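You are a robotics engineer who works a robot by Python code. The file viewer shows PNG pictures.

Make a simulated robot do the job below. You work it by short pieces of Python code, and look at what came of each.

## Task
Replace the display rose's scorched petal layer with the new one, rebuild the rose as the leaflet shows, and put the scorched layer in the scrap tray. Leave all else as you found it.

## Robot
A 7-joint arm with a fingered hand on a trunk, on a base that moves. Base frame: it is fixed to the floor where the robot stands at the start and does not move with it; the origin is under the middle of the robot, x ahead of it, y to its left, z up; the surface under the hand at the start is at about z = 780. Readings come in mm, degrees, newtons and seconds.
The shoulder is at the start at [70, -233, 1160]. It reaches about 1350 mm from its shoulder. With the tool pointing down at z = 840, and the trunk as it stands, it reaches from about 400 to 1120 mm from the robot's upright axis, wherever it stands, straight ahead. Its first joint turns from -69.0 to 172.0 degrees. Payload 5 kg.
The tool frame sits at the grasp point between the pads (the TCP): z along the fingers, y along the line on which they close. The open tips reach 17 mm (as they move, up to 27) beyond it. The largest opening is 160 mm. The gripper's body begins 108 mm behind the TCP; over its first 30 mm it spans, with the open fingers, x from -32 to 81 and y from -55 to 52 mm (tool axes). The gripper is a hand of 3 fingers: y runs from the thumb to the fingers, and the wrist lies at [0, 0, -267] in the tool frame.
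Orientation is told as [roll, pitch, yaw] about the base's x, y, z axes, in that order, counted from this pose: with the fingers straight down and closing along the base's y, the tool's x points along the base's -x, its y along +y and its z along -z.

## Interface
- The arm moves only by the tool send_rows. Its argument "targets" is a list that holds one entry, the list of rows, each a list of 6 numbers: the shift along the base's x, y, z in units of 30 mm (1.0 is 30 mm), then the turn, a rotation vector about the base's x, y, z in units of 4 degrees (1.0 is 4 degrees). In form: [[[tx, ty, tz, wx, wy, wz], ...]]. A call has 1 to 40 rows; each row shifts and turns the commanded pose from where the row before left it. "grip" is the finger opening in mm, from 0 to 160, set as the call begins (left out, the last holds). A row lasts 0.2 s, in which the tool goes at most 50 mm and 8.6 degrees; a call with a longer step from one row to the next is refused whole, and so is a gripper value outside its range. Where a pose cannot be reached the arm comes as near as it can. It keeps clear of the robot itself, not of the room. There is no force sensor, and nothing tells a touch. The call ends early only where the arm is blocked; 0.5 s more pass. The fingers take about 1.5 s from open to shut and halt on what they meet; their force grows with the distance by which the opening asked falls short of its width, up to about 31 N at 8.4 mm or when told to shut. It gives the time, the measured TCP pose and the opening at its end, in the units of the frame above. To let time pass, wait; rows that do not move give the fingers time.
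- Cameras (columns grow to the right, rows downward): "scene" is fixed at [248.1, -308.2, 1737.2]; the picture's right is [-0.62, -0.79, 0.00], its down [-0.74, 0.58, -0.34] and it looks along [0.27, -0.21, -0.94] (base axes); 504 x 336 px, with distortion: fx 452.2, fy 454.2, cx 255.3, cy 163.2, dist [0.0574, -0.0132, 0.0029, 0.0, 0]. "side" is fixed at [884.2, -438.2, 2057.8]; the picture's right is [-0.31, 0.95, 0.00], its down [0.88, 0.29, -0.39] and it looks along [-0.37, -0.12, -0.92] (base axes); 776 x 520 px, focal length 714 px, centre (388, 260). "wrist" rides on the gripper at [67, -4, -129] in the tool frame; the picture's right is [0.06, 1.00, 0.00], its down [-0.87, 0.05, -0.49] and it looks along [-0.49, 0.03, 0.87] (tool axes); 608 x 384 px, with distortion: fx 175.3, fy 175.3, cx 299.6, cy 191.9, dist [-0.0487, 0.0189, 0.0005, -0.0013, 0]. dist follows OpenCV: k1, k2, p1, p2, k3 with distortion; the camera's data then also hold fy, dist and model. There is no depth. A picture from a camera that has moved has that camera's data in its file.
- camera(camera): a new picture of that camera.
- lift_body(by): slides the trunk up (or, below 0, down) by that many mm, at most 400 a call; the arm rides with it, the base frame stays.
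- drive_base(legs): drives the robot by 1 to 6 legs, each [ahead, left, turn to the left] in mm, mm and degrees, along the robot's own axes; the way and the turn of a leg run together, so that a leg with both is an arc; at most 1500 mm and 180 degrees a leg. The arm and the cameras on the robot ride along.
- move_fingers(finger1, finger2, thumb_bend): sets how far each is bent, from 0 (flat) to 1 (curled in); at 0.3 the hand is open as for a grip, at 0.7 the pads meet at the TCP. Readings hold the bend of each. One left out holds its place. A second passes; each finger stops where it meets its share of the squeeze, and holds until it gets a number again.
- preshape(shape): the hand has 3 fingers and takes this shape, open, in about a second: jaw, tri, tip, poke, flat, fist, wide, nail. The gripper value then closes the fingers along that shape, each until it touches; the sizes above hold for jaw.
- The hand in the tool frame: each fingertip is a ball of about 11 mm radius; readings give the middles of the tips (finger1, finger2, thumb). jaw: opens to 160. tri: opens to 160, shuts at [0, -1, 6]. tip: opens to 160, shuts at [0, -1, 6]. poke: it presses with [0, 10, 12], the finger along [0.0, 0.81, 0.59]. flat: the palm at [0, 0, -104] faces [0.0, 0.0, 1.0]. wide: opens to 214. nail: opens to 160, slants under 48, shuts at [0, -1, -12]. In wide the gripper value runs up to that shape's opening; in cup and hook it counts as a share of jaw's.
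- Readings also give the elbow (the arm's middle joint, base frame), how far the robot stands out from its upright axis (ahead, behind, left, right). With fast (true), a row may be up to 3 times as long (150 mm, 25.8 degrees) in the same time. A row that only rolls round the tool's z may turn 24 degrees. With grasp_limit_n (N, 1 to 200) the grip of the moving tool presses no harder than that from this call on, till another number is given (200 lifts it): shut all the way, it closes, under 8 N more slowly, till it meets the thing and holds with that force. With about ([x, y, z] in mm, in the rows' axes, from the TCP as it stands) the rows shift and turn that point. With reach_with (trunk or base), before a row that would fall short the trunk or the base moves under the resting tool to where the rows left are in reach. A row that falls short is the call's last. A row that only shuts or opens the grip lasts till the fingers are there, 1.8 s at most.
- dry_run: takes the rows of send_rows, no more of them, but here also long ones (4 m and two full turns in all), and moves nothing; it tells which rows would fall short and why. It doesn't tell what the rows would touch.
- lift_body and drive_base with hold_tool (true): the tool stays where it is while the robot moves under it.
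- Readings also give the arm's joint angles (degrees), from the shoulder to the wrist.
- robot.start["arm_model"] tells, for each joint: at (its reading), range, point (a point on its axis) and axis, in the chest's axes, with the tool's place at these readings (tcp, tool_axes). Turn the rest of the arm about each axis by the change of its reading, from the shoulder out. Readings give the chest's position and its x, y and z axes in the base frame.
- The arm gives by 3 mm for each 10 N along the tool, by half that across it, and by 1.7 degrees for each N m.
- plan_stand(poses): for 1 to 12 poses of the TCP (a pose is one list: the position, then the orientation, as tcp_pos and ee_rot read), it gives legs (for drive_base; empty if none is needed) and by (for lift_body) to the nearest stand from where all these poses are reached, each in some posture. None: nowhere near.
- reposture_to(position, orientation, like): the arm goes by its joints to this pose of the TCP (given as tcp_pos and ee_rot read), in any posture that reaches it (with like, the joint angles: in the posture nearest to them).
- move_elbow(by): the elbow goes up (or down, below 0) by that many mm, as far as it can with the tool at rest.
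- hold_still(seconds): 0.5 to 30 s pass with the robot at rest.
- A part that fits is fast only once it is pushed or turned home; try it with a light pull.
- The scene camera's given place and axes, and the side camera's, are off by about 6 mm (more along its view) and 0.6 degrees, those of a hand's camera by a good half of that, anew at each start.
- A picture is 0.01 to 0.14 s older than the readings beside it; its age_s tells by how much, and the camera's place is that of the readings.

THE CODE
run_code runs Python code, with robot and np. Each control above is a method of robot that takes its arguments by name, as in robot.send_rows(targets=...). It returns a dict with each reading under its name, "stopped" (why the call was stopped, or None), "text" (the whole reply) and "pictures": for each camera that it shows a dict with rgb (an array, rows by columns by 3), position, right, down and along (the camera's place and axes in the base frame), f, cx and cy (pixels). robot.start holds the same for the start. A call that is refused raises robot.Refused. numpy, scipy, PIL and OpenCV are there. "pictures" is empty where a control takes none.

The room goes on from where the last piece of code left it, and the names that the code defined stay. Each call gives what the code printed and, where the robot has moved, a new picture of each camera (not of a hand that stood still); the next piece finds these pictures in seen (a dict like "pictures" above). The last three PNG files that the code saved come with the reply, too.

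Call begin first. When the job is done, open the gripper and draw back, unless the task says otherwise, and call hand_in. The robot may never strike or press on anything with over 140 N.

Request:
begin()

```text
The code runs in /workdir/runs/start0.
time_s: 0.0
tcp_pos: [596.6, -356.3, 1199.1]
ee_rot: [0.0, -0.1, 0.0]
opening: 159.8
shape: jaw
bend: [0.3, 0.3, 0.3]
fingertips: [[15.1, 89.9, 7.0], [-14.8, 89.9, 7.5], [-0.5, -91.5, 5.6]]
joint angles: [-9.9, 145.5, 25.6, 116.0, -64.3, 49.9, 56.6]
elbow: [184.2, -537.1, 1618.4]
trunk travel left (down, up): [-550.0, 390.0]
robot x, y, heading: [-0.4, -0.9, 0.1]
stands out: [662.0, 280.0, 280.0, 642.0]
chest position: [2.1, -5.8, 1159.3]
chest axes: [[1.0, 0.0, -0.0027], [0.0, 1.0, 0.0042], [0.0027, -0.0042, 1.0]]
at 0 s; pictures: scene, wrist, side
```

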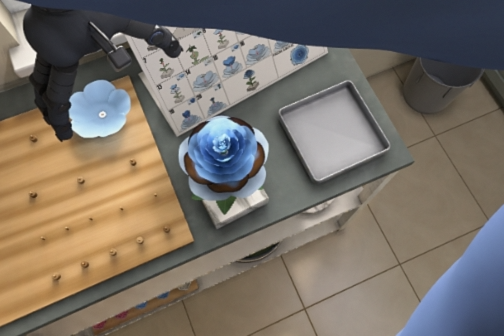

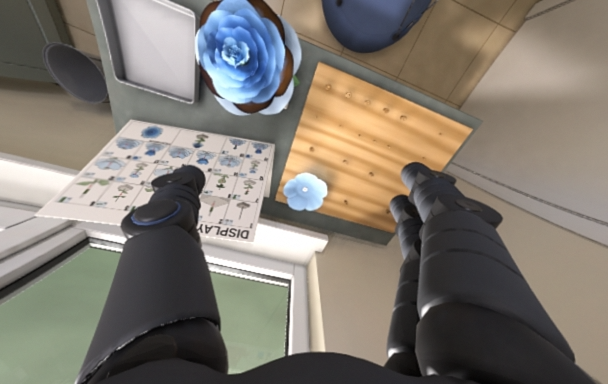

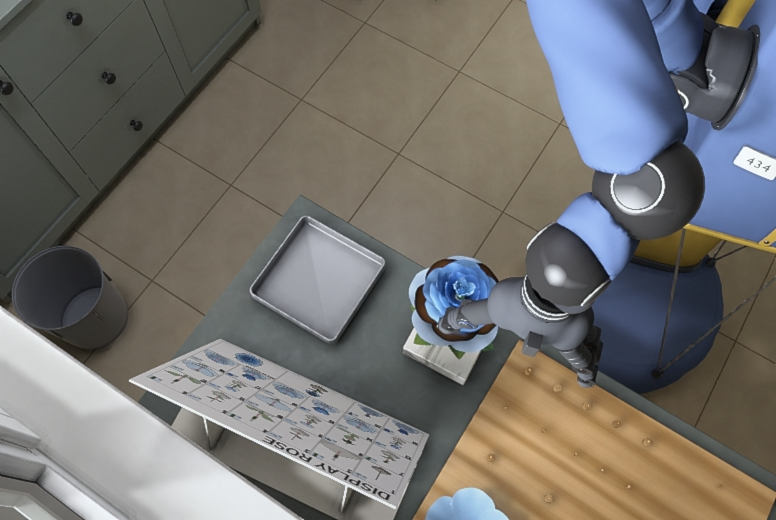

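```python
from PIL import Image
import cv2
print(robot.start.keys())
for k,v in robot.start.items():
    if k not in('pictures','text'): print(k,v)
for k,p in robot.start['pictures'].items():
    print(k,{a:b for a,b in p.items() if a!='rgb'})
def up(p,name,box=None,s=3):
    im=Image.fromarray(p['rgb'] if isinstance(p,dict) else p)
    if box: im=im.crop(box)
    im=im.resize((int(im.width*s),int(im.height*s)),Image.BICUBIC)
    im.save(name)
P=robot.start['pictures']
up(P['scene'],'a.png',None,3)
up(P['wrist'],'b.png',None,2.5)
up(P['side'],'c.png',(120,180,776,520),2.5)
```

```text
dict_keys(['stopped', 'text', 'time_s', 'tcp_pos', 'ee_rot', 'opening', 'shape', 'bend', 'fingertips', 'joint angles', 'elbow', 'trunk travel left (down, up)', 'robot x, y, heading', 'stands out', 'chest position', 'chest axes', 'pictures', 'arm_model'])
stopped None
time_s 0.0
tcp_pos [596.6, -356.3, 1199.1]
ee_rot [0.0, -0.1, 0.0]
opening 159.8
shape jaw
bend [0.3, 0.3, 0.3]
fingertips [[15.1, 89.9, 7.0], [-14.8, 89.9, 7.5], [-0.5, -91.5, 5.6]]
joint angles [-9.9, 145.5, 25.6, 116.0, -64.3, 49.9, 56.6]
elbow [184.2, -537.1, 1618.4]
trunk travel left (down, up) [-550.0, 390.0]
robot x, y, heading [-0.4, -0.9, 0.1]
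stands out [662.0, 280.0, 280.0, 642.0]
chest position [2.1, -5.8, 1159.3]
chest axes [[1.0, 0.0, -0.0027], [0.0, 1.0, 0.0042], [0.0027, -0.0042, 1.0]]
arm_model {'at': [-9.88, 145.52, 25.58, 116.05, -64.35, 49.92, 56.58], 'range': [[-66.0, 170.0], [-23.0, 147.0], [-147.0, 147.0], [2.0, 144.0], [-84.0, 84.0], [-115.0, 115.0], [-172.0, 172.0]], 'point': [[66.9, -140.4, 1.3], [66.9, -228.3, 1.7], [90.3, -323.1, 139.0], [180.2, -530.9, 462.6], [528.9, -303.4, 373.0], [589.3, -343.6, 312.9], [589.5, -344.1, 257.9]], 'axis': [[0.0, -1.0, 0.0042], [-0.9856, 0.0007, 0.169], [0.1393, -0.5627, 0.8149], [-0.3394, 0.7459, 0.5731], [0.5337, -0.349, 0.7703], [0.5513, 0.8343, -0.004], [0.0045, -0.0078, -1.0]], 'slides': [False, False, False, False, False, False, False], 'tcp': [590.5, -345.7, 46.2], 'tool_axes': [[-1.0, 0.0006, -0.0045], [0.0007, 1.0, -0.0078], [0.0045, -0.0078, -1.0]]}
scene {'position': array([ 248.1, -308.2, 1737.2]), 'right': array([-0.6164, -0.7874,  0.    ]), 'down': array([-0.7406,  0.5798, -0.3396]), 'along': array([ 0.2674, -0.2093, -0.9406]), 'f': 452.2, 'cx': 255.3, 'cy': 163.2, 'fy': 454.2, 'dist': array([ 0.0574, -0.0132,  0.0029,  0.    ,  0.    ]), 'model': 'radial', 'age_s': 0.094}
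wrist {'position': array([ 530. , -358.6, 1327.2]), 'right': array([-0.062 ,  0.9981,  0.0013]), 'down': array([0.8695, 0.0535, 0.4911]), 'along': array([ 0.49  ,  0.0317, -0.8711]), 'f': 175.3, 'cx': 299.6, 'cy': 191.9, 'fy': 175.3, 'dist': array([-0.0487,  0.0189,  0.0005, -0.0013,  0.    ]), 'model': 'radial', 'age_s': 0.035}
side {'position': array([ 884.2, -438.2, 2057.8]), 'right': array([-0.3149,  0.9491,  0.    ]), 'down': array([ 0.8752,  0.2904, -0.3868]), 'along': array([-0.3672, -0.1218, -0.9221]), 'f': 714.3, 'cx': 388.0, 'cy': 260.0, 'age_s': 0.064}
at 0 s; pictures: a.png, b.png, c.png
```

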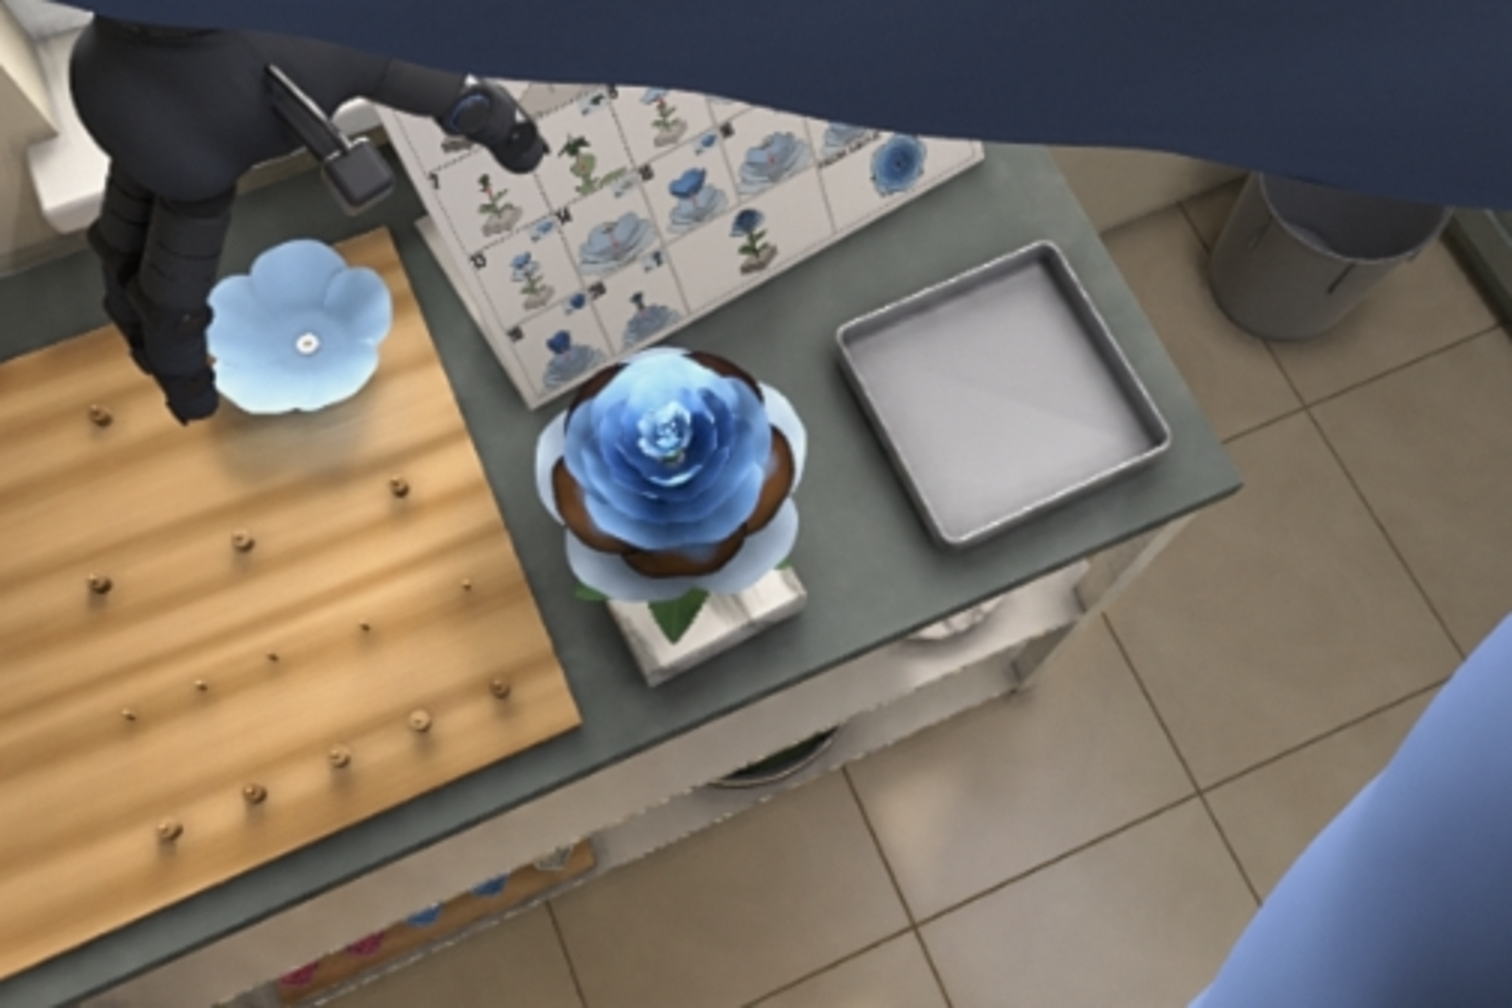

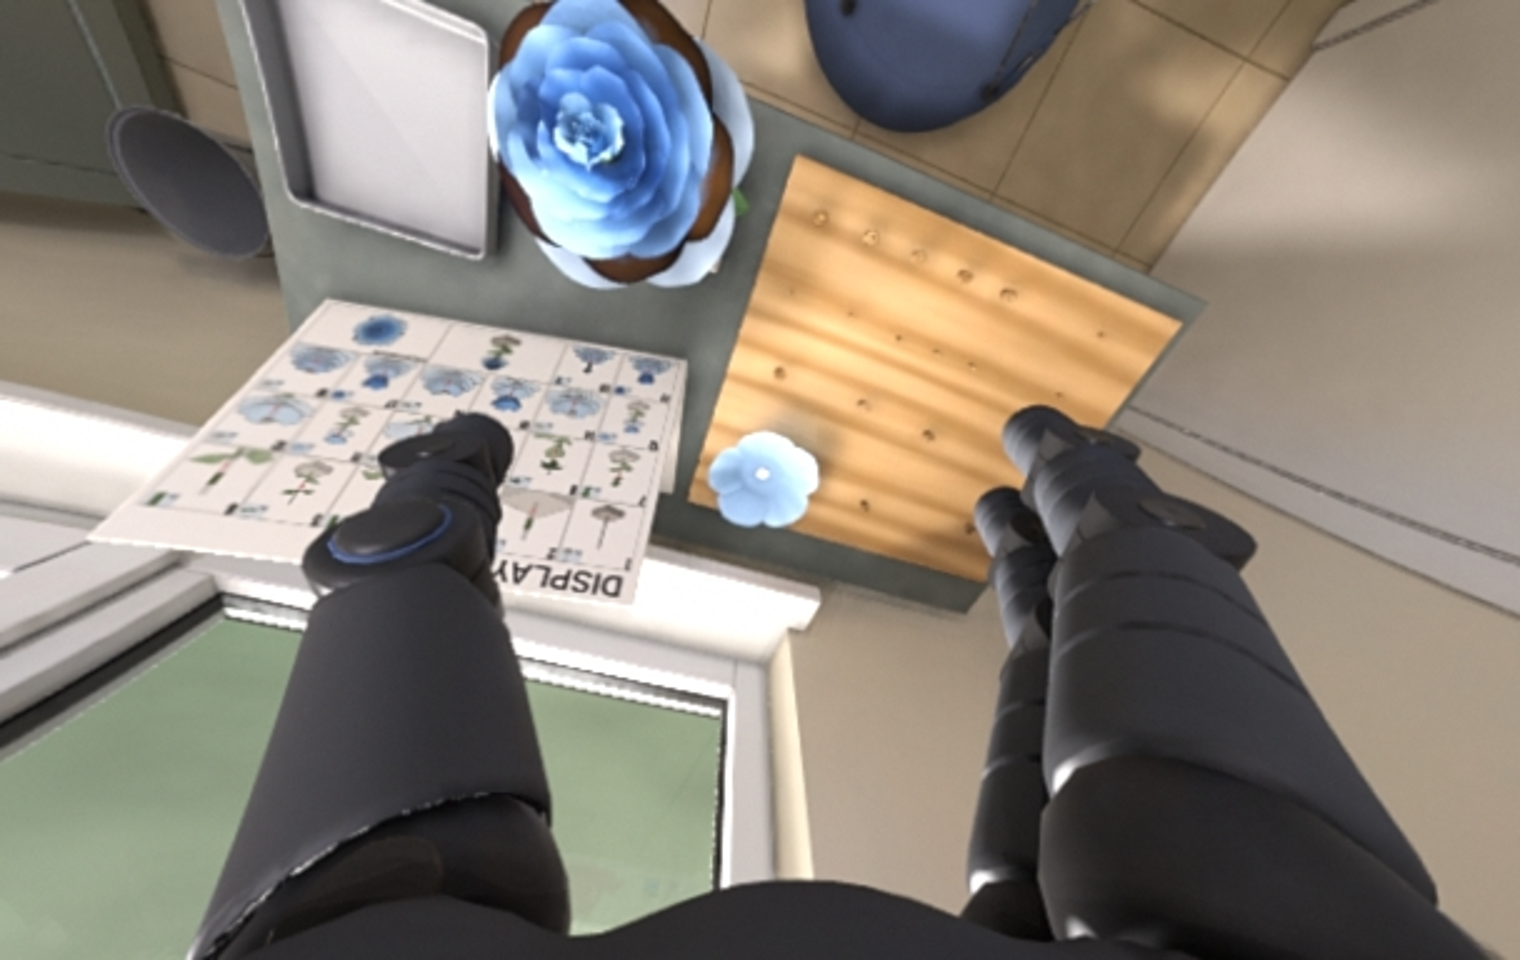

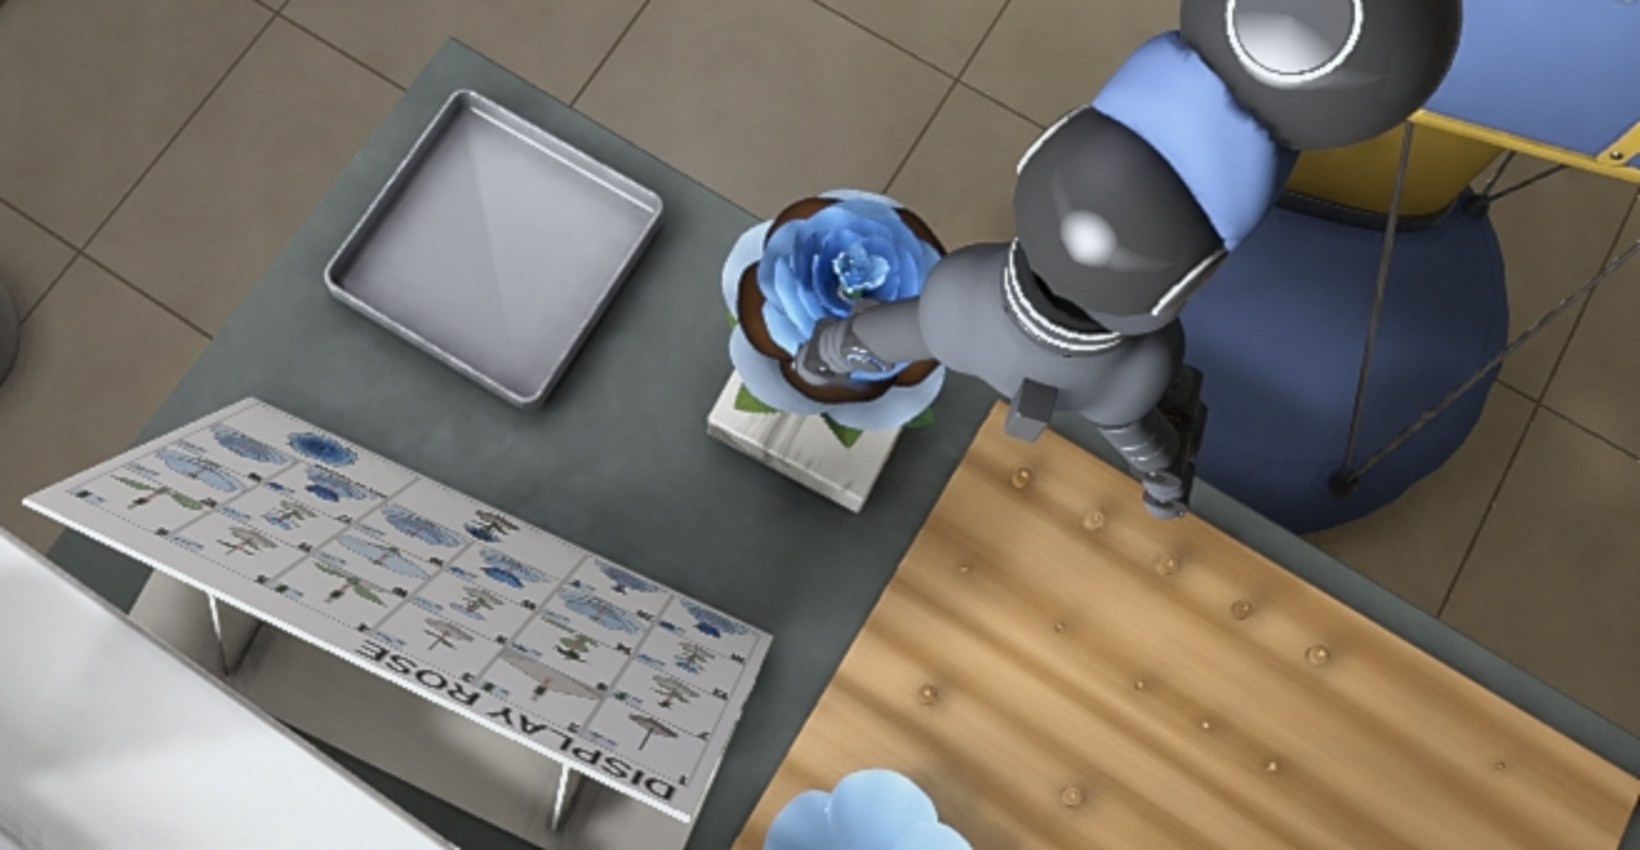

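```python
from scipy.spatial.transform import Rotation as Rot
def camK(p):
    K=np.array([[p['f'],0,p['cx']],[0,p.get('fy',p['f']),p['cy']],[0,0,1.]])
    d=np.array(p.get('dist',np.zeros(5)),float)
    R=np.array([p['right'],p['down'],p['along']],float)
    return K,d,R,np.array(p['position'],float)
def ray(p,uv):
    K,d,R,c=camK(p)
    n=cv2.undistortPointsIter(np.array(uv,float).reshape(-1,1,2),K,d,None,None,(3,100,1e-9)).reshape(2)
    v=R.T@np.array([n[0],n[1],1]); return c,v/np.linalg.norm(v)
def proj(p,X):
    K,d,R,c=camK(p)
    Xc=(np.array(X,float).reshape(-1,3)-c)@R.T
    uv,_=cv2.projectPoints(Xc,np.zeros(3),np.zeros(3),K,d)
    return uv.reshape(-1,2).squeeze()
def onz(p,uv,z):
    c,v=ray(p,uv); return c+v*(z-c[2])/v[2]
def tri(*obs):
    A=np.zeros((3,3));b=np.zeros(3);rs=[]
    for p,uv in obs:
        c,v=ray(p,uv);M=np.eye(3)-np.outer(v,v);A+=M;b+=M@c;rs.append((M,c))
    X=np.linalg.solve(A,b)
    return X,[round(float(np.linalg.norm(M@(X-c))),1) for M,c in rs]
np.set_printoptions(precision=1,suppress=True)
sc,wr,sd=P['scene'],P['wrist'],P['side']
S=lambda u,v:(sc,(u/3,v/3)); W=lambda u,v:(wr,(u/2.5,v/2.5)); D=lambda u,v:(sd,(120+u/2.5,180+v/2.5))
print('rose top',tri(S(665,428),W(590,130),D(860,268)))
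print('leaf BL',tri(S(532,406),W(686,361),D(772,636)))
print('leaf BR',tri(S(983,157),W(328,300),D(251,398)))
print('leaf TL',tri(W(632,603),D(688,820)))
print('leaf TR',tri(W(90,540),D(24,501)))
print('board corner',tri(S(581,724),W(798,156),D(1000,402)))
print('table corner',tri(S(1241,486),D(452,38)))
print('new',tri(S(308,343),W(762,473)))
for a,b,c in [((499,688),(820,217),(1022,477)),((420,720),(870,237),(1094,520)),((339,757),(918,255),(1167,565)),((254,793),(964,275),(1241,609)),((168,831),(1008,294),(1317,654)),((466,584),(791,290),(963,568)),((365,627),(852,314),(1060,627)),((399,487),(780,372),(928,693)),((242,541),(864,403),(1071,796))]:
    print('peg',tri(S(*a),W(*b),D(*c)))
for a,c in [((838,330),(540,404)),((1047,242),(326,282)),((1170,440),(462,92)),((952,545),(662,203))]:
    print('tray',tri(S(*a),D(*c)))
```

```text
rose top (array([ 494.6, -440.4, 1067.9]), [6.0, 6.6, 8.2])
leaf BL (array([ 672. , -426.5,  797.3]), [7.8, 3.7, 7.6])
leaf BR (array([ 627. , -840. ,  794.2]), [9.7, 6.5, 6.9])
leaf TL (array([ 821. , -446.7, 1043.4]), [2.5, 2.5])
leaf TR (array([ 774.4, -865.1, 1048.4]), [2.1, 2.1])
board corner (array([ 457.5, -316.6,  797.1]), [5.7, 3.9, 8.8])
table corner (array([ 301.5, -810.1,  781.7]), [8.3, 8.3])
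new (array([ 825. , -318.7,  788.5]), [4.4, 4.4])
peg (array([ 509.8, -288.2,  807.6]), [7.4, 3.4, 9.5])
peg (array([ 524.3, -233.6,  810.6]), [6.9, 3.1, 8.8])
peg (array([ 537.8, -177.6,  807.6]), [7.1, 3.3, 8.7])
peg (array([ 552.4, -122.5,  809.5]), [7.7, 2.3, 8.9])
peg (array([566.5, -67. , 809.8]), [7.9, 1.3, 8.9])
peg (array([ 584.6, -311. ,  805.1]), [7.8, 5.6, 9.9])
peg (array([ 603.3, -238.3,  805.6]), [6.9, 3.6, 8.7])
peg (array([ 675.8, -313.3,  805. ]), [7.5, 3.6, 8.6])
peg (array([ 709.3, -204.3,  804.5]), [8.2, 4.6, 9.3])
tray (array([ 573.4, -635.9,  823.1]), [3.9, 3.9])
tray (array([ 534.8, -816.9,  813.8]), [7.0, 7.0])
tray (array([ 357.1, -777.2,  813.7]), [7.2, 7.2])
tray (array([ 394.7, -600.7,  810.8]), [7.5, 7.5])
at 0 s; pictures: none, as the robot has not moved
```

```python
R0=np.diag([-1.,1,-1])
def Rof(rpy): return Rot.from_euler('xyz',rpy,degrees=True).as_matrix()@R0
def rpyof(R): return Rot.from_matrix(R@R0).as_euler('xyz',degrees=True)
ST={'last':robot.start}
def upd(r):
    if 'tcp_pos' in r: ST['last']=r
    return r
def pose():
    r=ST['last']; return np.array(r['tcp_pos'],float),Rof(r['ee_rot'])
def rows_to(p0,Ra,p1,Rb,step=30,astep=6,nmin=1):
    dp=np.array(p1,float)-p0; w=Rot.from_matrix(Rb@Ra.T).as_rotvec(degrees=True)
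    n=int(max(nmin,np.ceil(np.linalg.norm(dp)/step),np.ceil(np.linalg.norm(w)/astep)))
    return [list(map(float,list(dp/n/30)+list(w/n/4)))]*n
def show(r,extra=()):
    print('t',r.get('time_s'),'tcp',r['tcp_pos'],'rot',r['ee_rot'],'open',r.get('opening'),'J',r.get('joint angles'),'stopped',r['stopped'],*[(k,r.get(k)) for k in extra])
def goto(p,rpy=None,step=30,astep=6,dry=False,quiet=False,**kw):
    p0,Ra=pose()
    Rb=Ra if rpy is None else (Rof(rpy) if np.ndim(rpy)==1 else rpy)
    rows=rows_to(p0,Ra,p,Rb,step,astep)
    if dry:
        r=robot.dry_run(targets=[rows[:40]]); print(r['text']); return r
    for i in range(0,len(rows),40):
        r=upd(robot.send_rows(targets=[rows[i:i+40]],**kw))
        if r['stopped']: break
    if not quiet or r['stopped']: show(r)
    return r
goto([620,-640,1150],[0,-20,-6],dry=True)
r=goto([600,-640,1199],[0,-20,-6])
print(r['text']); print(r['pictures'].keys())
```

```text
every row is in reach
fingertips at the last pose, as now bent (base frame): [[616.0, -548.0, 1140.0], [644.0, -551.0, 1150.0], [611.0, -730.0, 1147.0]]
t 3.2 tcp [598.0, -639.1, 1198.4] rot [0.2, -19.8, -6.0] open 159.9 J [10.4, 126.2, 3.7, 110.4, -70.4, 28.6, 35.3] stopped None
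time_s: 3.2
tcp_pos: [598.0, -639.1, 1198.4]
ee_rot: [0.2, -19.8, -6.0]
opening: 159.9
shape: jaw
bend: [0.3, 0.3, 0.3]
fingertips: [[15.5, 90.1, 7.3], [-14.9, 89.8, 5.9], [-0.5, -91.5, 5.6]]
joint angles: [10.4, 126.2, 3.7, 110.4, -70.4, 28.6, 35.3]
elbow: [46.5, -687.8, 1495.8]
joints allow a turn about the tool's z of: [140.0, -210.0]
trunk travel left (down, up): [-550.0, 390.0]
robot x, y, heading: [-0.4, -0.9, 0.1]
stands out: [639.0, 280.0, 280.0, 791.0]
chest position: [2.7, -6.3, 1159.0]
chest axes: [[1.0, -0.0001, -0.0018], [0.0001, 1.0, 0.0056], [0.0018, -0.0056, 1.0]]
dict_keys([])
at 3 s; pictures: scene, wrist, side
```

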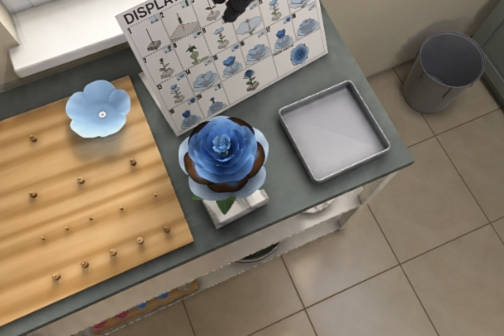

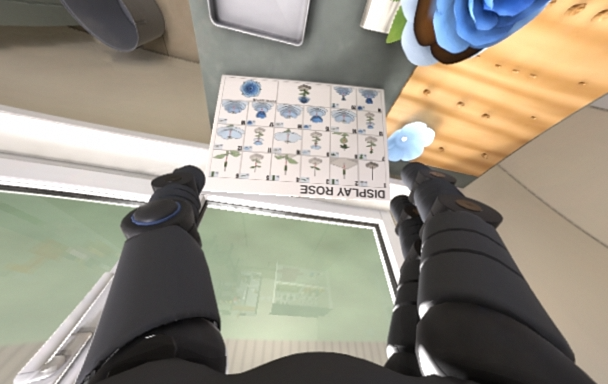

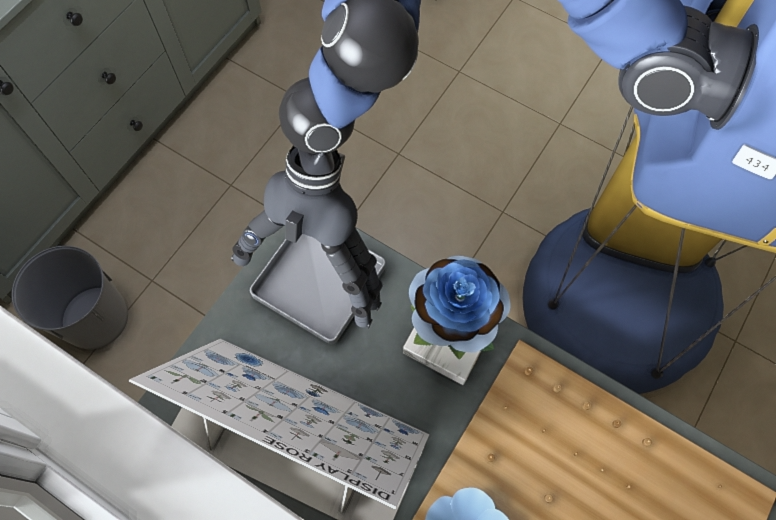

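```python
print('box',tri(S(355,175),D(1030,412)))
LOG=[]
def snap(tag,cams=('wrist',)):
    out={}
    for c in cams:
        r=robot.camera(camera=c); p=r['pictures'][c]; out[c]=p
        if 'tcp_pos' in r: upd(r)
        p['tcp']=np.array(ST['last']['tcp_pos']);p['rot']=np.array(ST['last']['ee_rot']);p['tag']=tag;p['cam']=c;p['tips']=ST['last'].get('fingertips')
        LOG.append(p)
    return out[cams[0]] if len(cams)==1 else out
sc0=seen['scene']; sd0=seen['side']; w1=snap('w1')
BL=np.array([672,-426.5,797.3]);BR=np.array([627,-840,794.2]);TL=np.array([821,-446.7,1043.4]);TR=np.array([774.4,-865.1,1048.4])
lu=(BR-BL)/np.linalg.norm(BR-BL); lv=TL-BL; lv-=lu*(lv@lu); lv/=np.linalg.norm(lv); ln=np.cross(lu,lv)
print(lu*100,lv*100,ln*100)
tgt=np.array([660,-680,990.]); print('dist',(tgt-BL)@ln)
r=goto(tgt,[0,-25,-6])
w2=snap('w2')
up(np.ascontiguousarray(w2['rgb'][::-1,::-1]),'a.png',None,3)
```

```text
box (array([ 607.3, -359.7, 1243. ]), [9.2, 9.2])
[-10.8 -99.4  -0.7] [51.7 -6.3 85.3] [-84.9   8.8  52.1]
dist 88.19223078883093
t 6.1 tcp [660.9, -679.1, 991.7] rot [-0.1, -24.9, -6.3] open 159.9 J [3.8, 112.4, -4.3, 112.9, -59.1, 6.8, 34.4] stopped None
at 6 s; pictures: scene, wrist, side, a.png
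```

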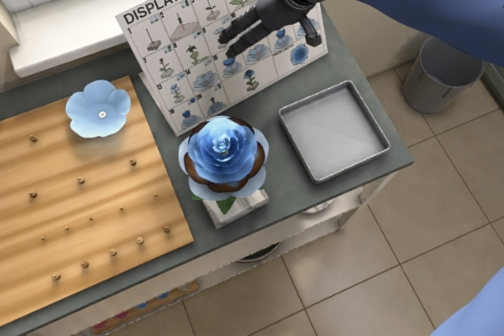

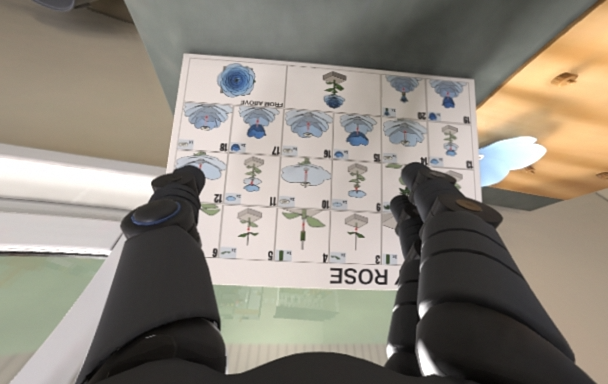

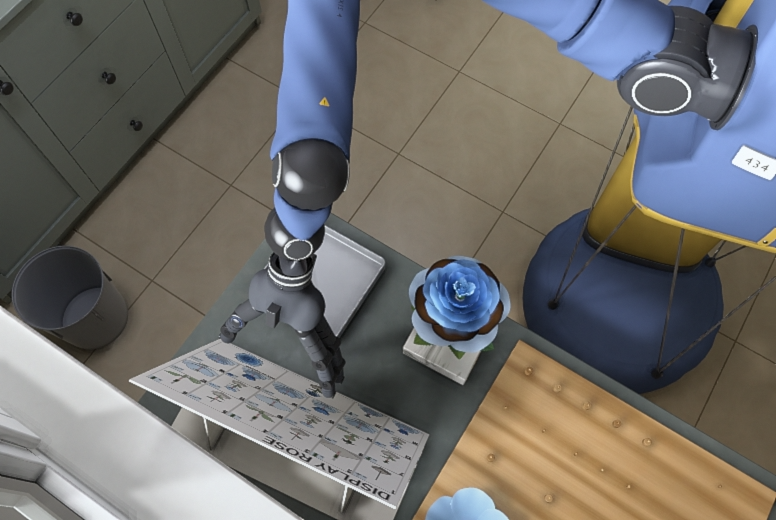

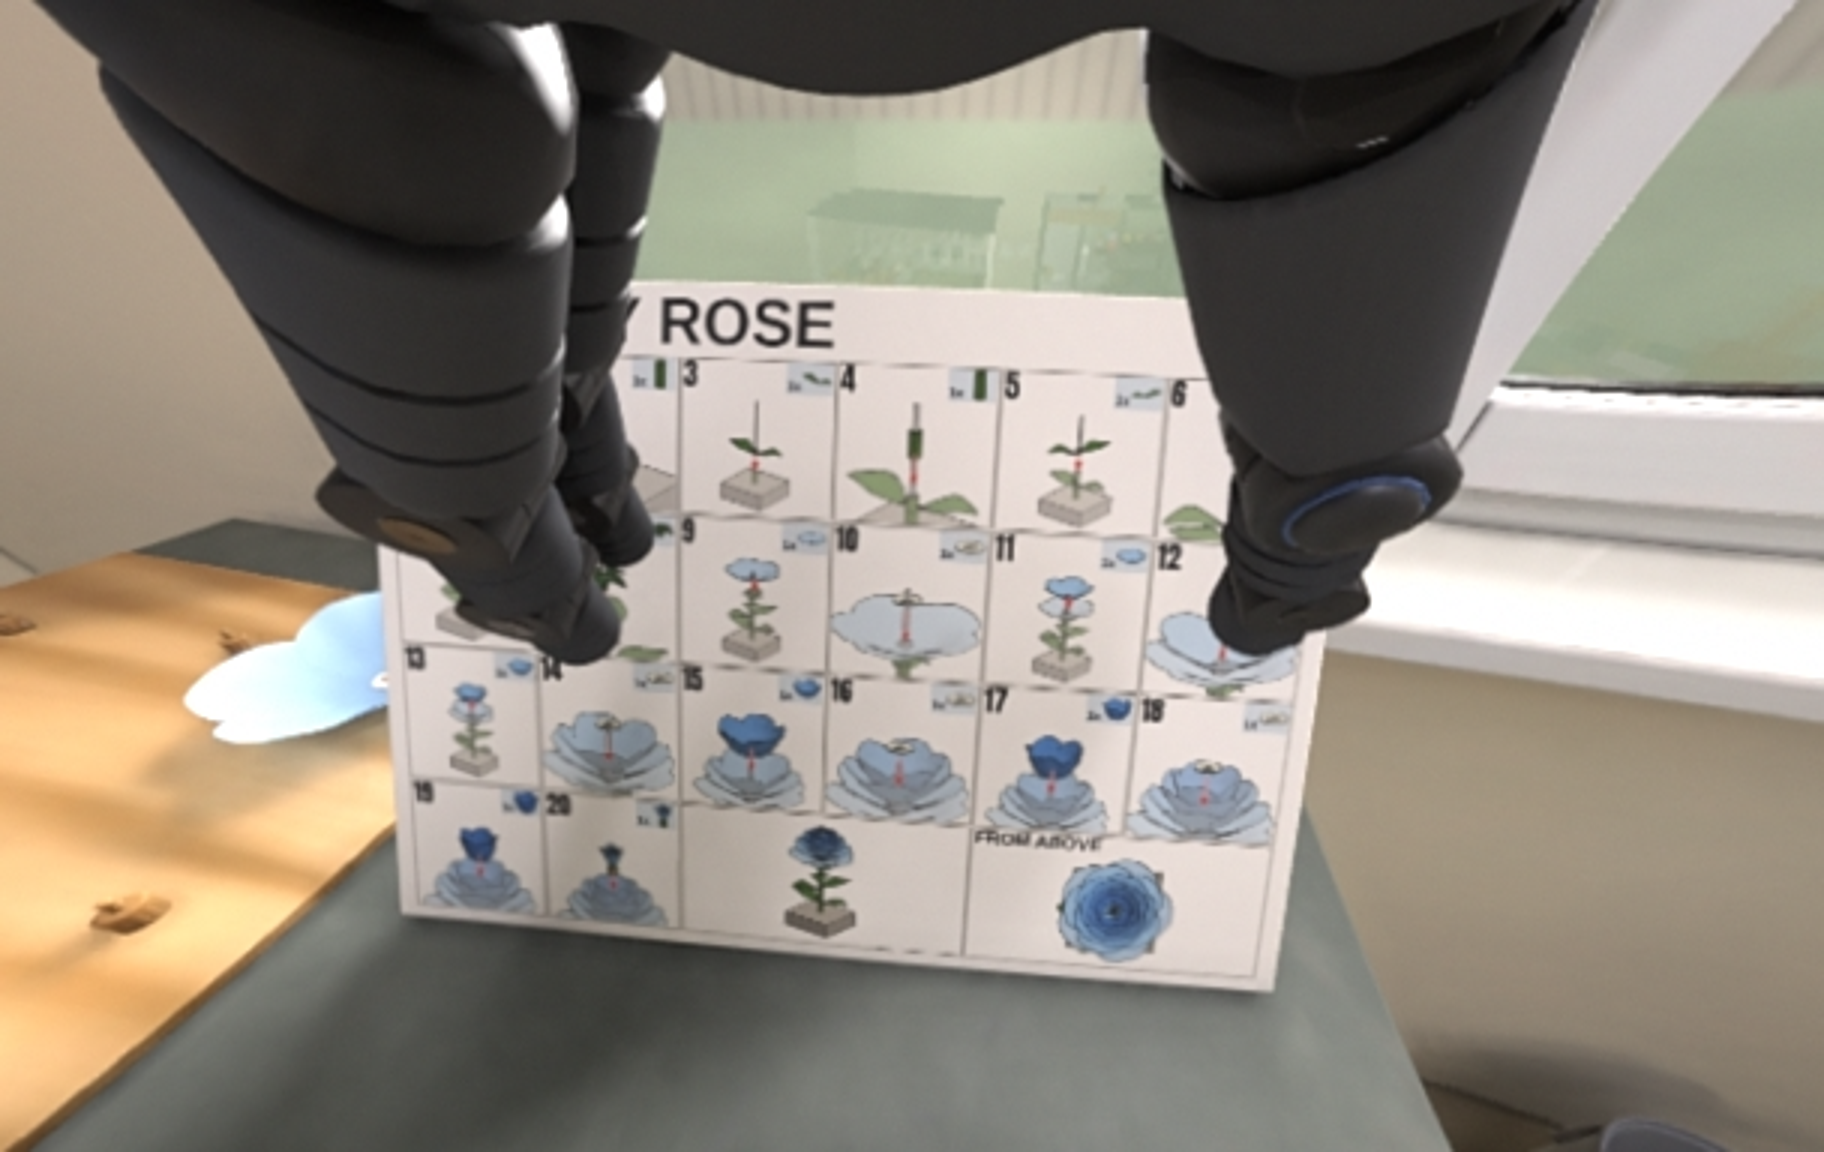

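```python
print(proj(sd,wr['position']),proj(sc,wr['position']))
def rect(p,o,u,v,ur,vr,res=0.25):
    us=np.arange(ur[0],ur[1],res); vs=np.arange(vr[1],vr[0],-res)
    U,V=np.meshgrid(us,vs); X=o+U[...,None]*u+V[...,None]*v
    K,d,R,c=camK(p); Xc=(X-c)@R.T
    x=Xc[...,0]/Xc[...,2];y=Xc[...,1]/Xc[...,2];r2=x*x+y*y
    k=1+d[0]*r2+d[1]*r2*r2+d[4]*r2**3
    xd=x*k+2*d[2]*x*y+d[3]*(r2+2*x*x); yd=y*k+d[2]*(r2+2*y*y)+2*d[3]*x*y
    mx=(K[0,0]*xd+K[0,2]).astype(np.float32); my=(K[1,1]*yd+K[1,2]).astype(np.float32)
    mx[Xc[...,2]<=0]=-1
    return cv2.remap(p['rgb'],mx,my,cv2.INTER_CUBIC)
# refine the leaflet's corners with wrist pictures only
f=lambda u,v:(w2,(607.5-(u+0.5)/3,383.5-(v+0.5)/3))
print(tri(W(686,361),(w1,(384,90)),f(402,913)), tri(W(328,300),(w1,(222,74.5)),f(1275,992)))
def lp(u,v,d): return BL+lu*u+lv*v+ln*d
r=goto(lp(300,150,40),[0,-45,-6]); w3=snap('w3')
Image.fromarray(rect(w3,BL,lu,lv,(130,430),(-10,200),0.2)).save('a.png')
```

```text
[556.3 256.1] [126.   67.7]
(array([ 666.8, -425.2,  793.1]), [2.6, 1.3, 3.6]) (array([ 617.7, -844.9,  787.7]), [4.0, 0.6, 4.0])
t 7.3 tcp [683.4, -730.9, 944.0] rot [-0.4, -44.7, -5.6] open 159.9 J [25.6, 109.3, -37.2, 115.8, -32.5, -8.1, 24.0] stopped None
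at 7 s; pictures: scene, wrist, side, a.png
```

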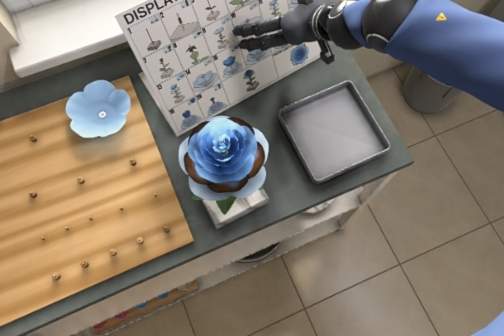

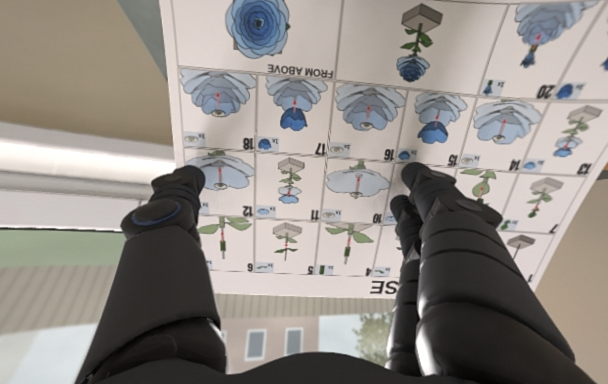

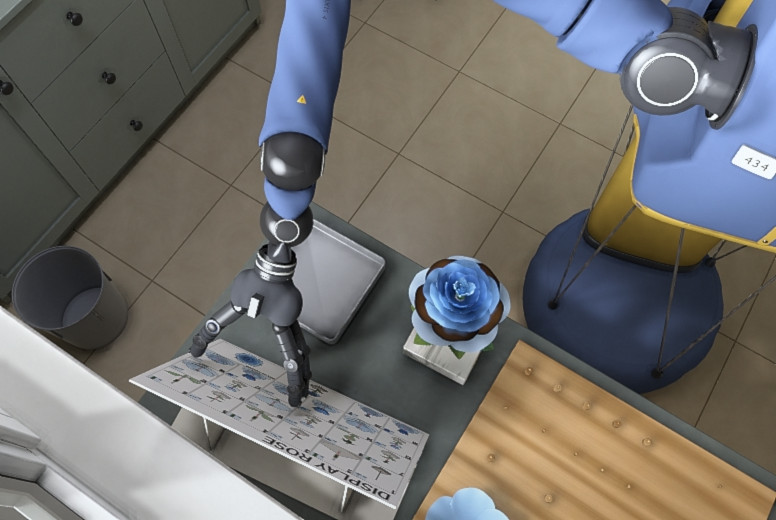

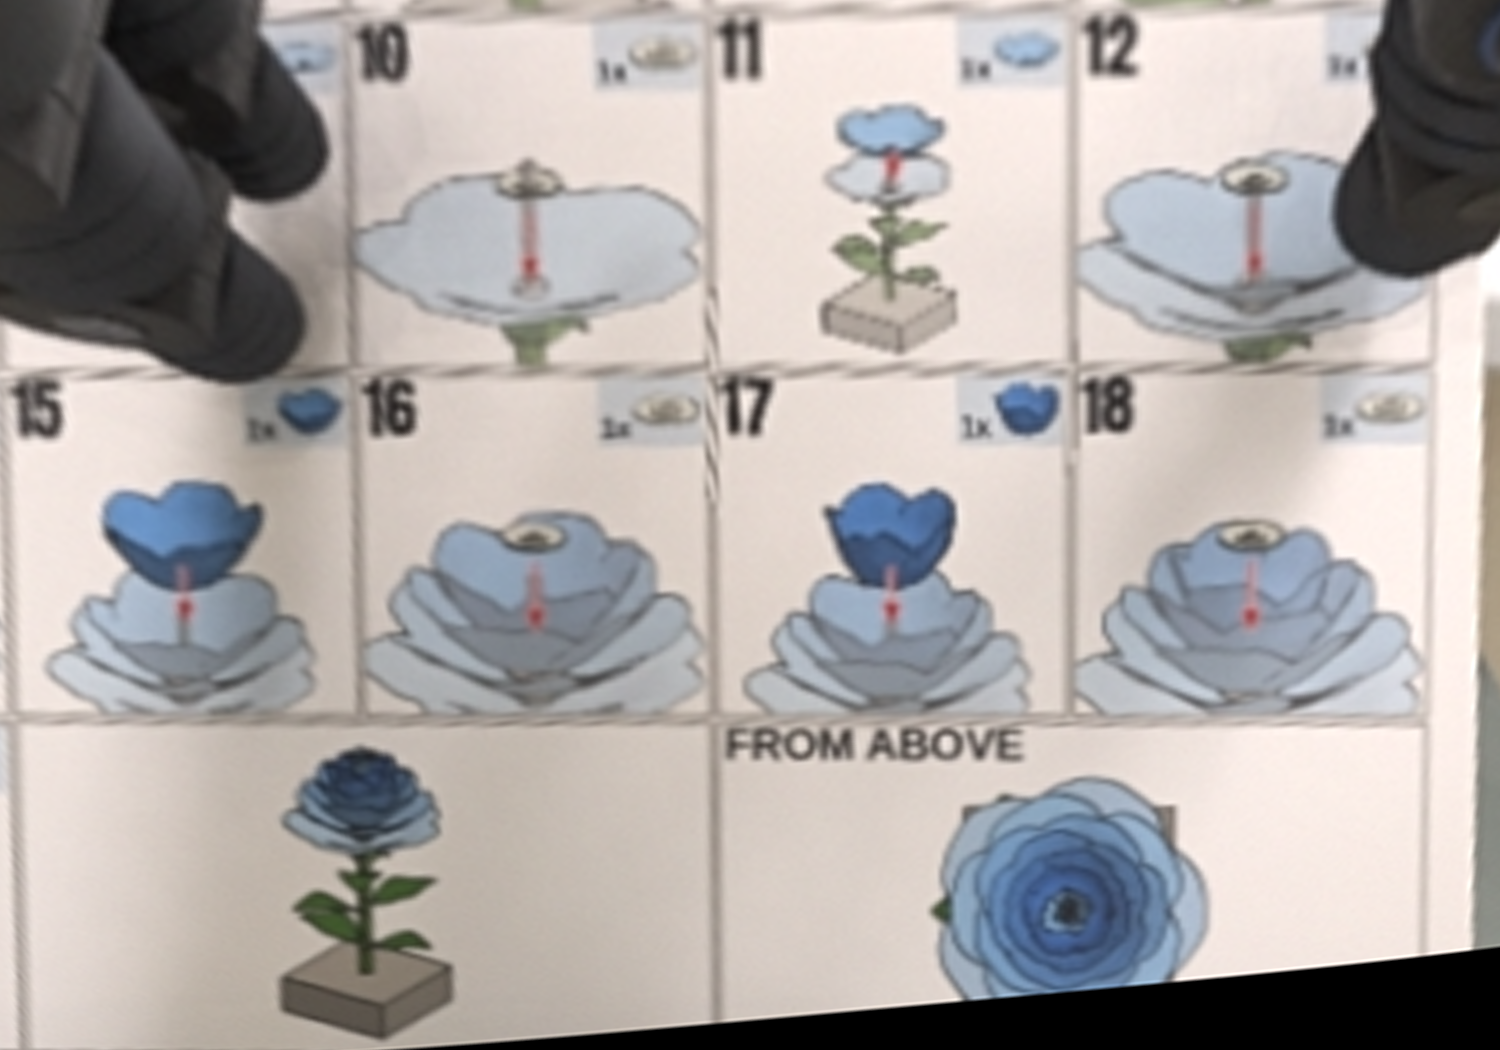

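```python
r=goto(lp(330,85,38),[0,-45,-6]); w4=snap('w4')
Image.fromarray(rect(w4,BL,lu,lv,(280,420),(-10,80),0.1)).save('a.png')
r=goto(lp(200,95,45),[0,-30,-6]); w5=snap('w5')
Image.fromarray(rect(w5,BL,lu,lv,(0,290),(-10,150),0.18)).save('b.png')
```

```text
t 8.4 tcp [646.1, -757.0, 888.0] rot [0.2, -45.2, -6.0] open 159.9 J [27.3, 111.8, -49.5, 116.0, -21.1, -7.8, 20.3] stopped None
t 10.0 tcp [661.9, -628.0, 898.8] rot [0.2, -30.5, -6.1] open 159.9 J [14.7, 93.8, -9.9, 119.9, -67.1, -12.1, 33.4] stopped None
at 10 s; pictures: scene, wrist, side, a.png, b.png
```

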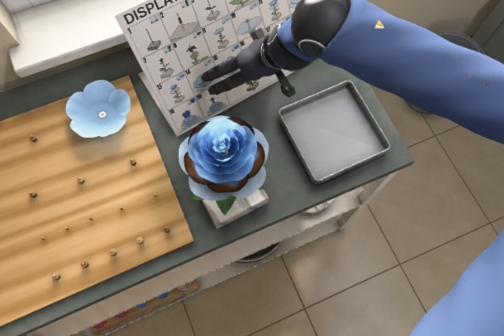

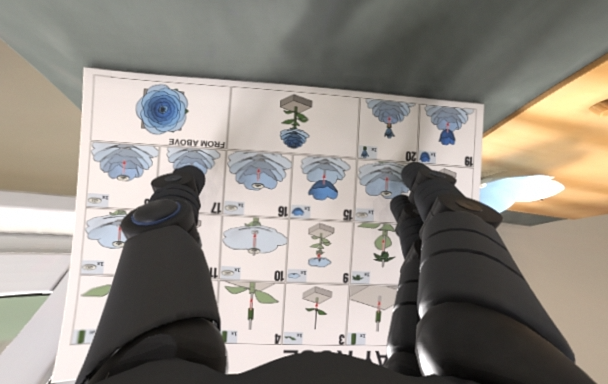

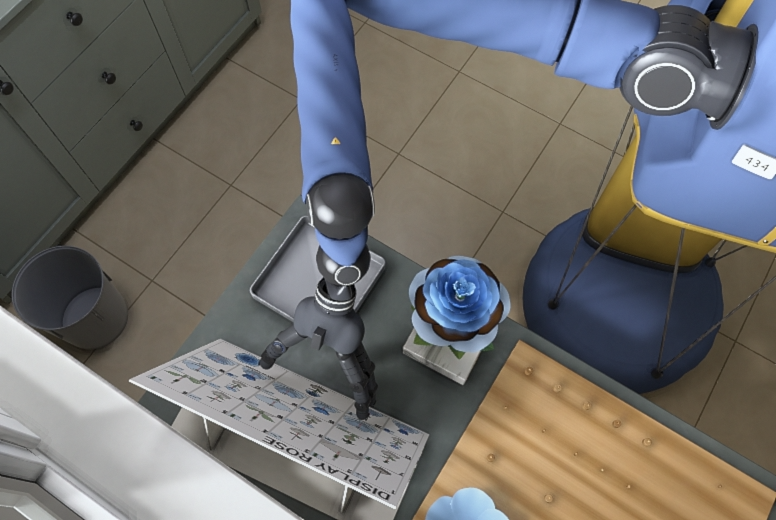

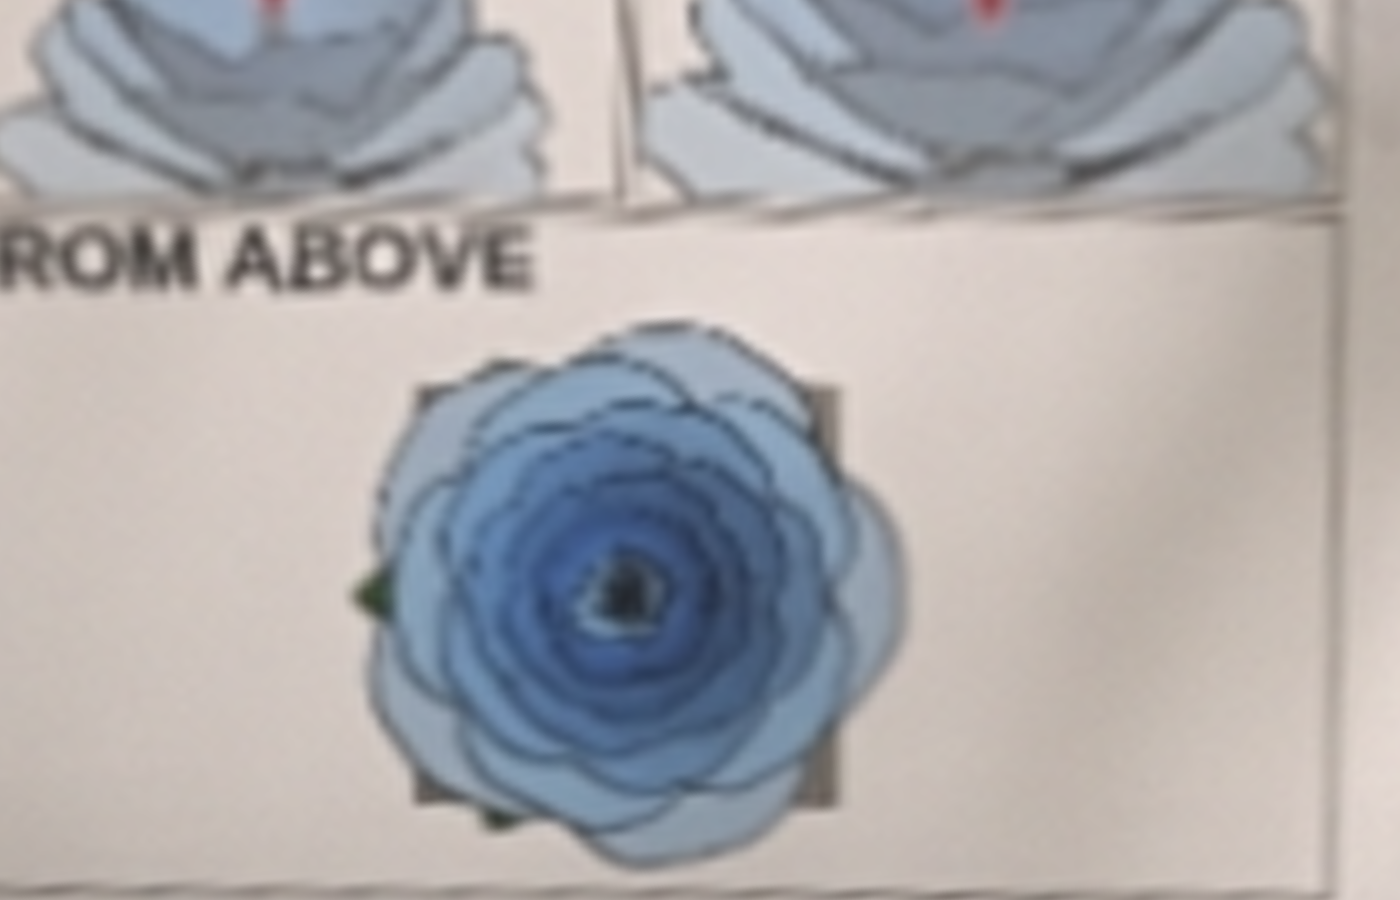

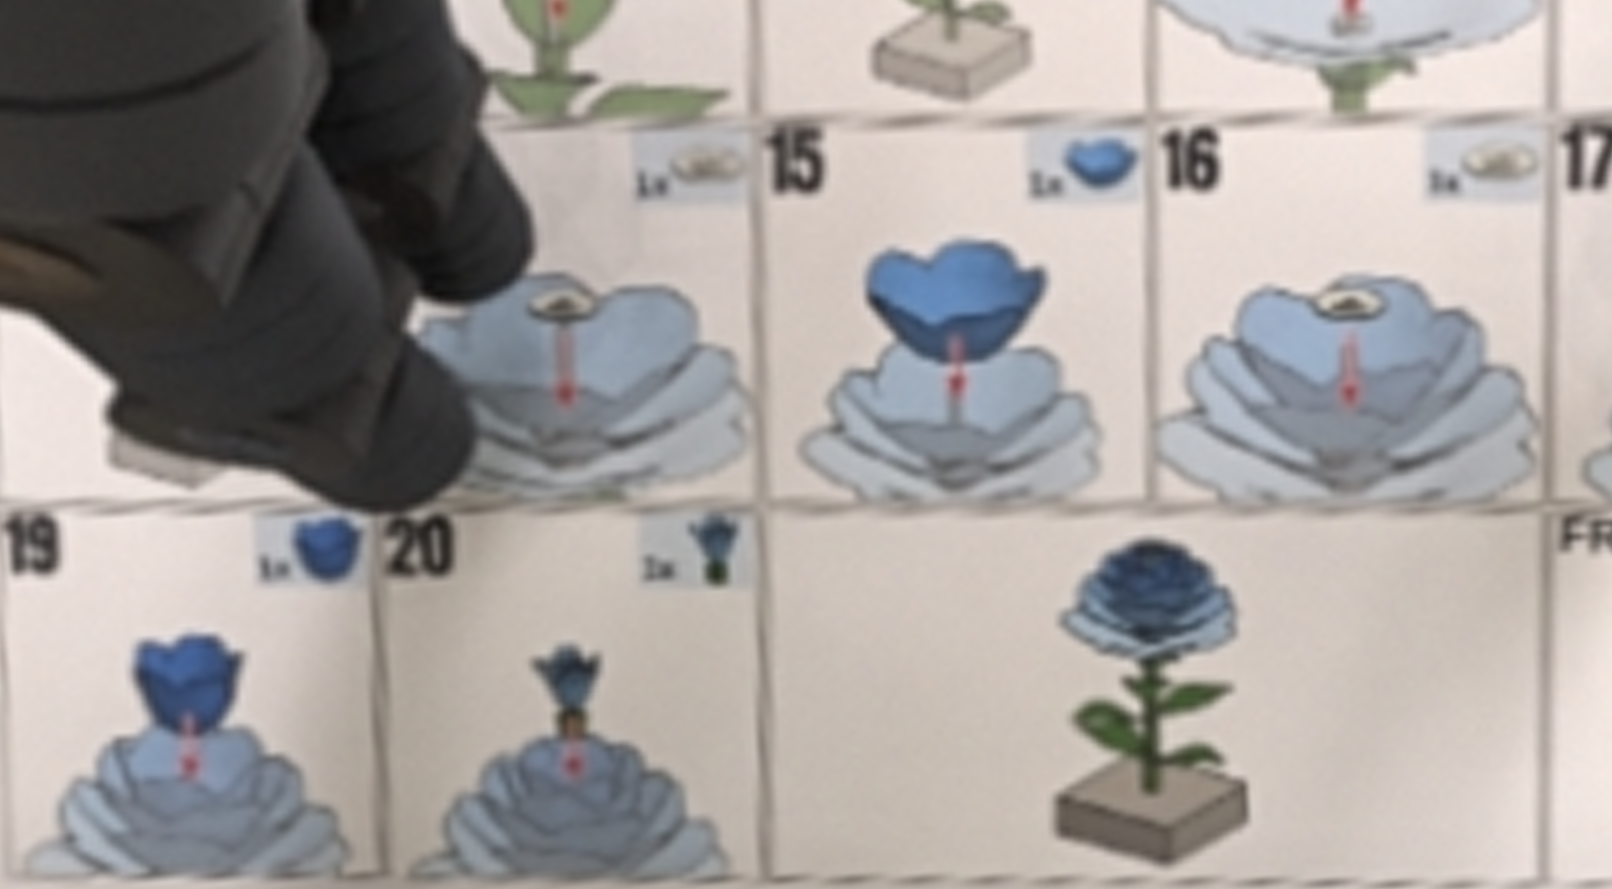

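```python
r=goto([590,-680,1000],[0,-25,-6]); w6=snap('w6')
r=goto([520,-690,1060],[0,-25,40]); w7=snap('w7')
goto([500,-620,1010],[0,-45,80],dry=True)
```

```text
t 11.9 tcp [591.3, -679.0, 1003.9] rot [0.0, -24.9, -6.0] open 159.9 J [25.4, 109.7, -19.0, 119.0, -66.0, 6.1, 32.6] stopped None
t 14.0 tcp [521.1, -689.2, 1057.9] rot [-0.2, -24.8, 40.1] open 159.9 J [32.6, 118.5, -29.5, 111.8, -61.0, 34.9, -19.6] stopped None
every row is in reach
fingertips at the last pose, as now bent (base frame): [[409.0, -611.0, 994.0], [413.0, -590.0, 1015.0], [590.0, -633.0, 1005.0]]
at 14 s; pictures: scene, wrist, side
```

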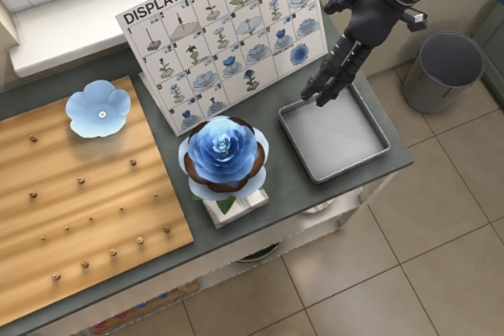

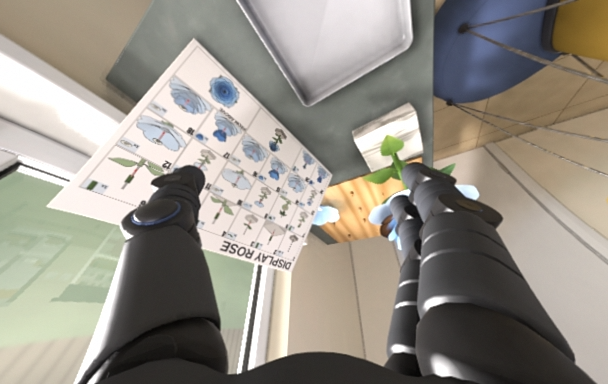

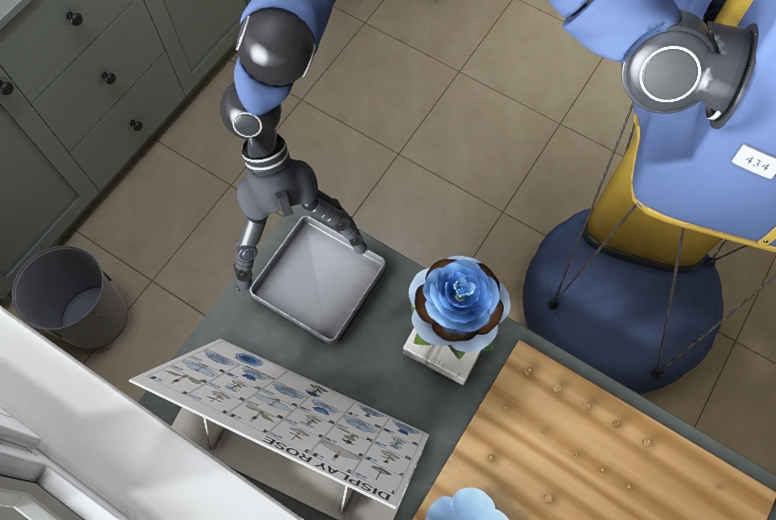

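```python
r=goto([495,-620,1010],[0,-45,84]); w8=snap('w8')
flip=lambda p:np.ascontiguousarray(p['rgb'][::-1,::-1])
up(flip(w8),'a.png',(170,40,450,384),4)
r=goto([490,-560,1000],[0,-45,88]); w9=snap('w9')
up(flip(w9),'b.png',(170,60,450,384),4)
```

```text
t 16.3 tcp [493.9, -623.2, 1008.3] rot [0.1, -45.1, 84.0] open 159.9 J [21.3, 114.5, -31.4, 105.1, -56.8, 62.4, -64.0] stopped None
t 17.4 tcp [490.7, -556.7, 1000.6] rot [-0.1, -44.6, 87.9] open 159.9 J [23.1, 112.3, -29.4, 112.0, -55.9, 58.4, -59.5] stopped None
at 17 s; pictures: scene, wrist, side, a.png, b.png
```

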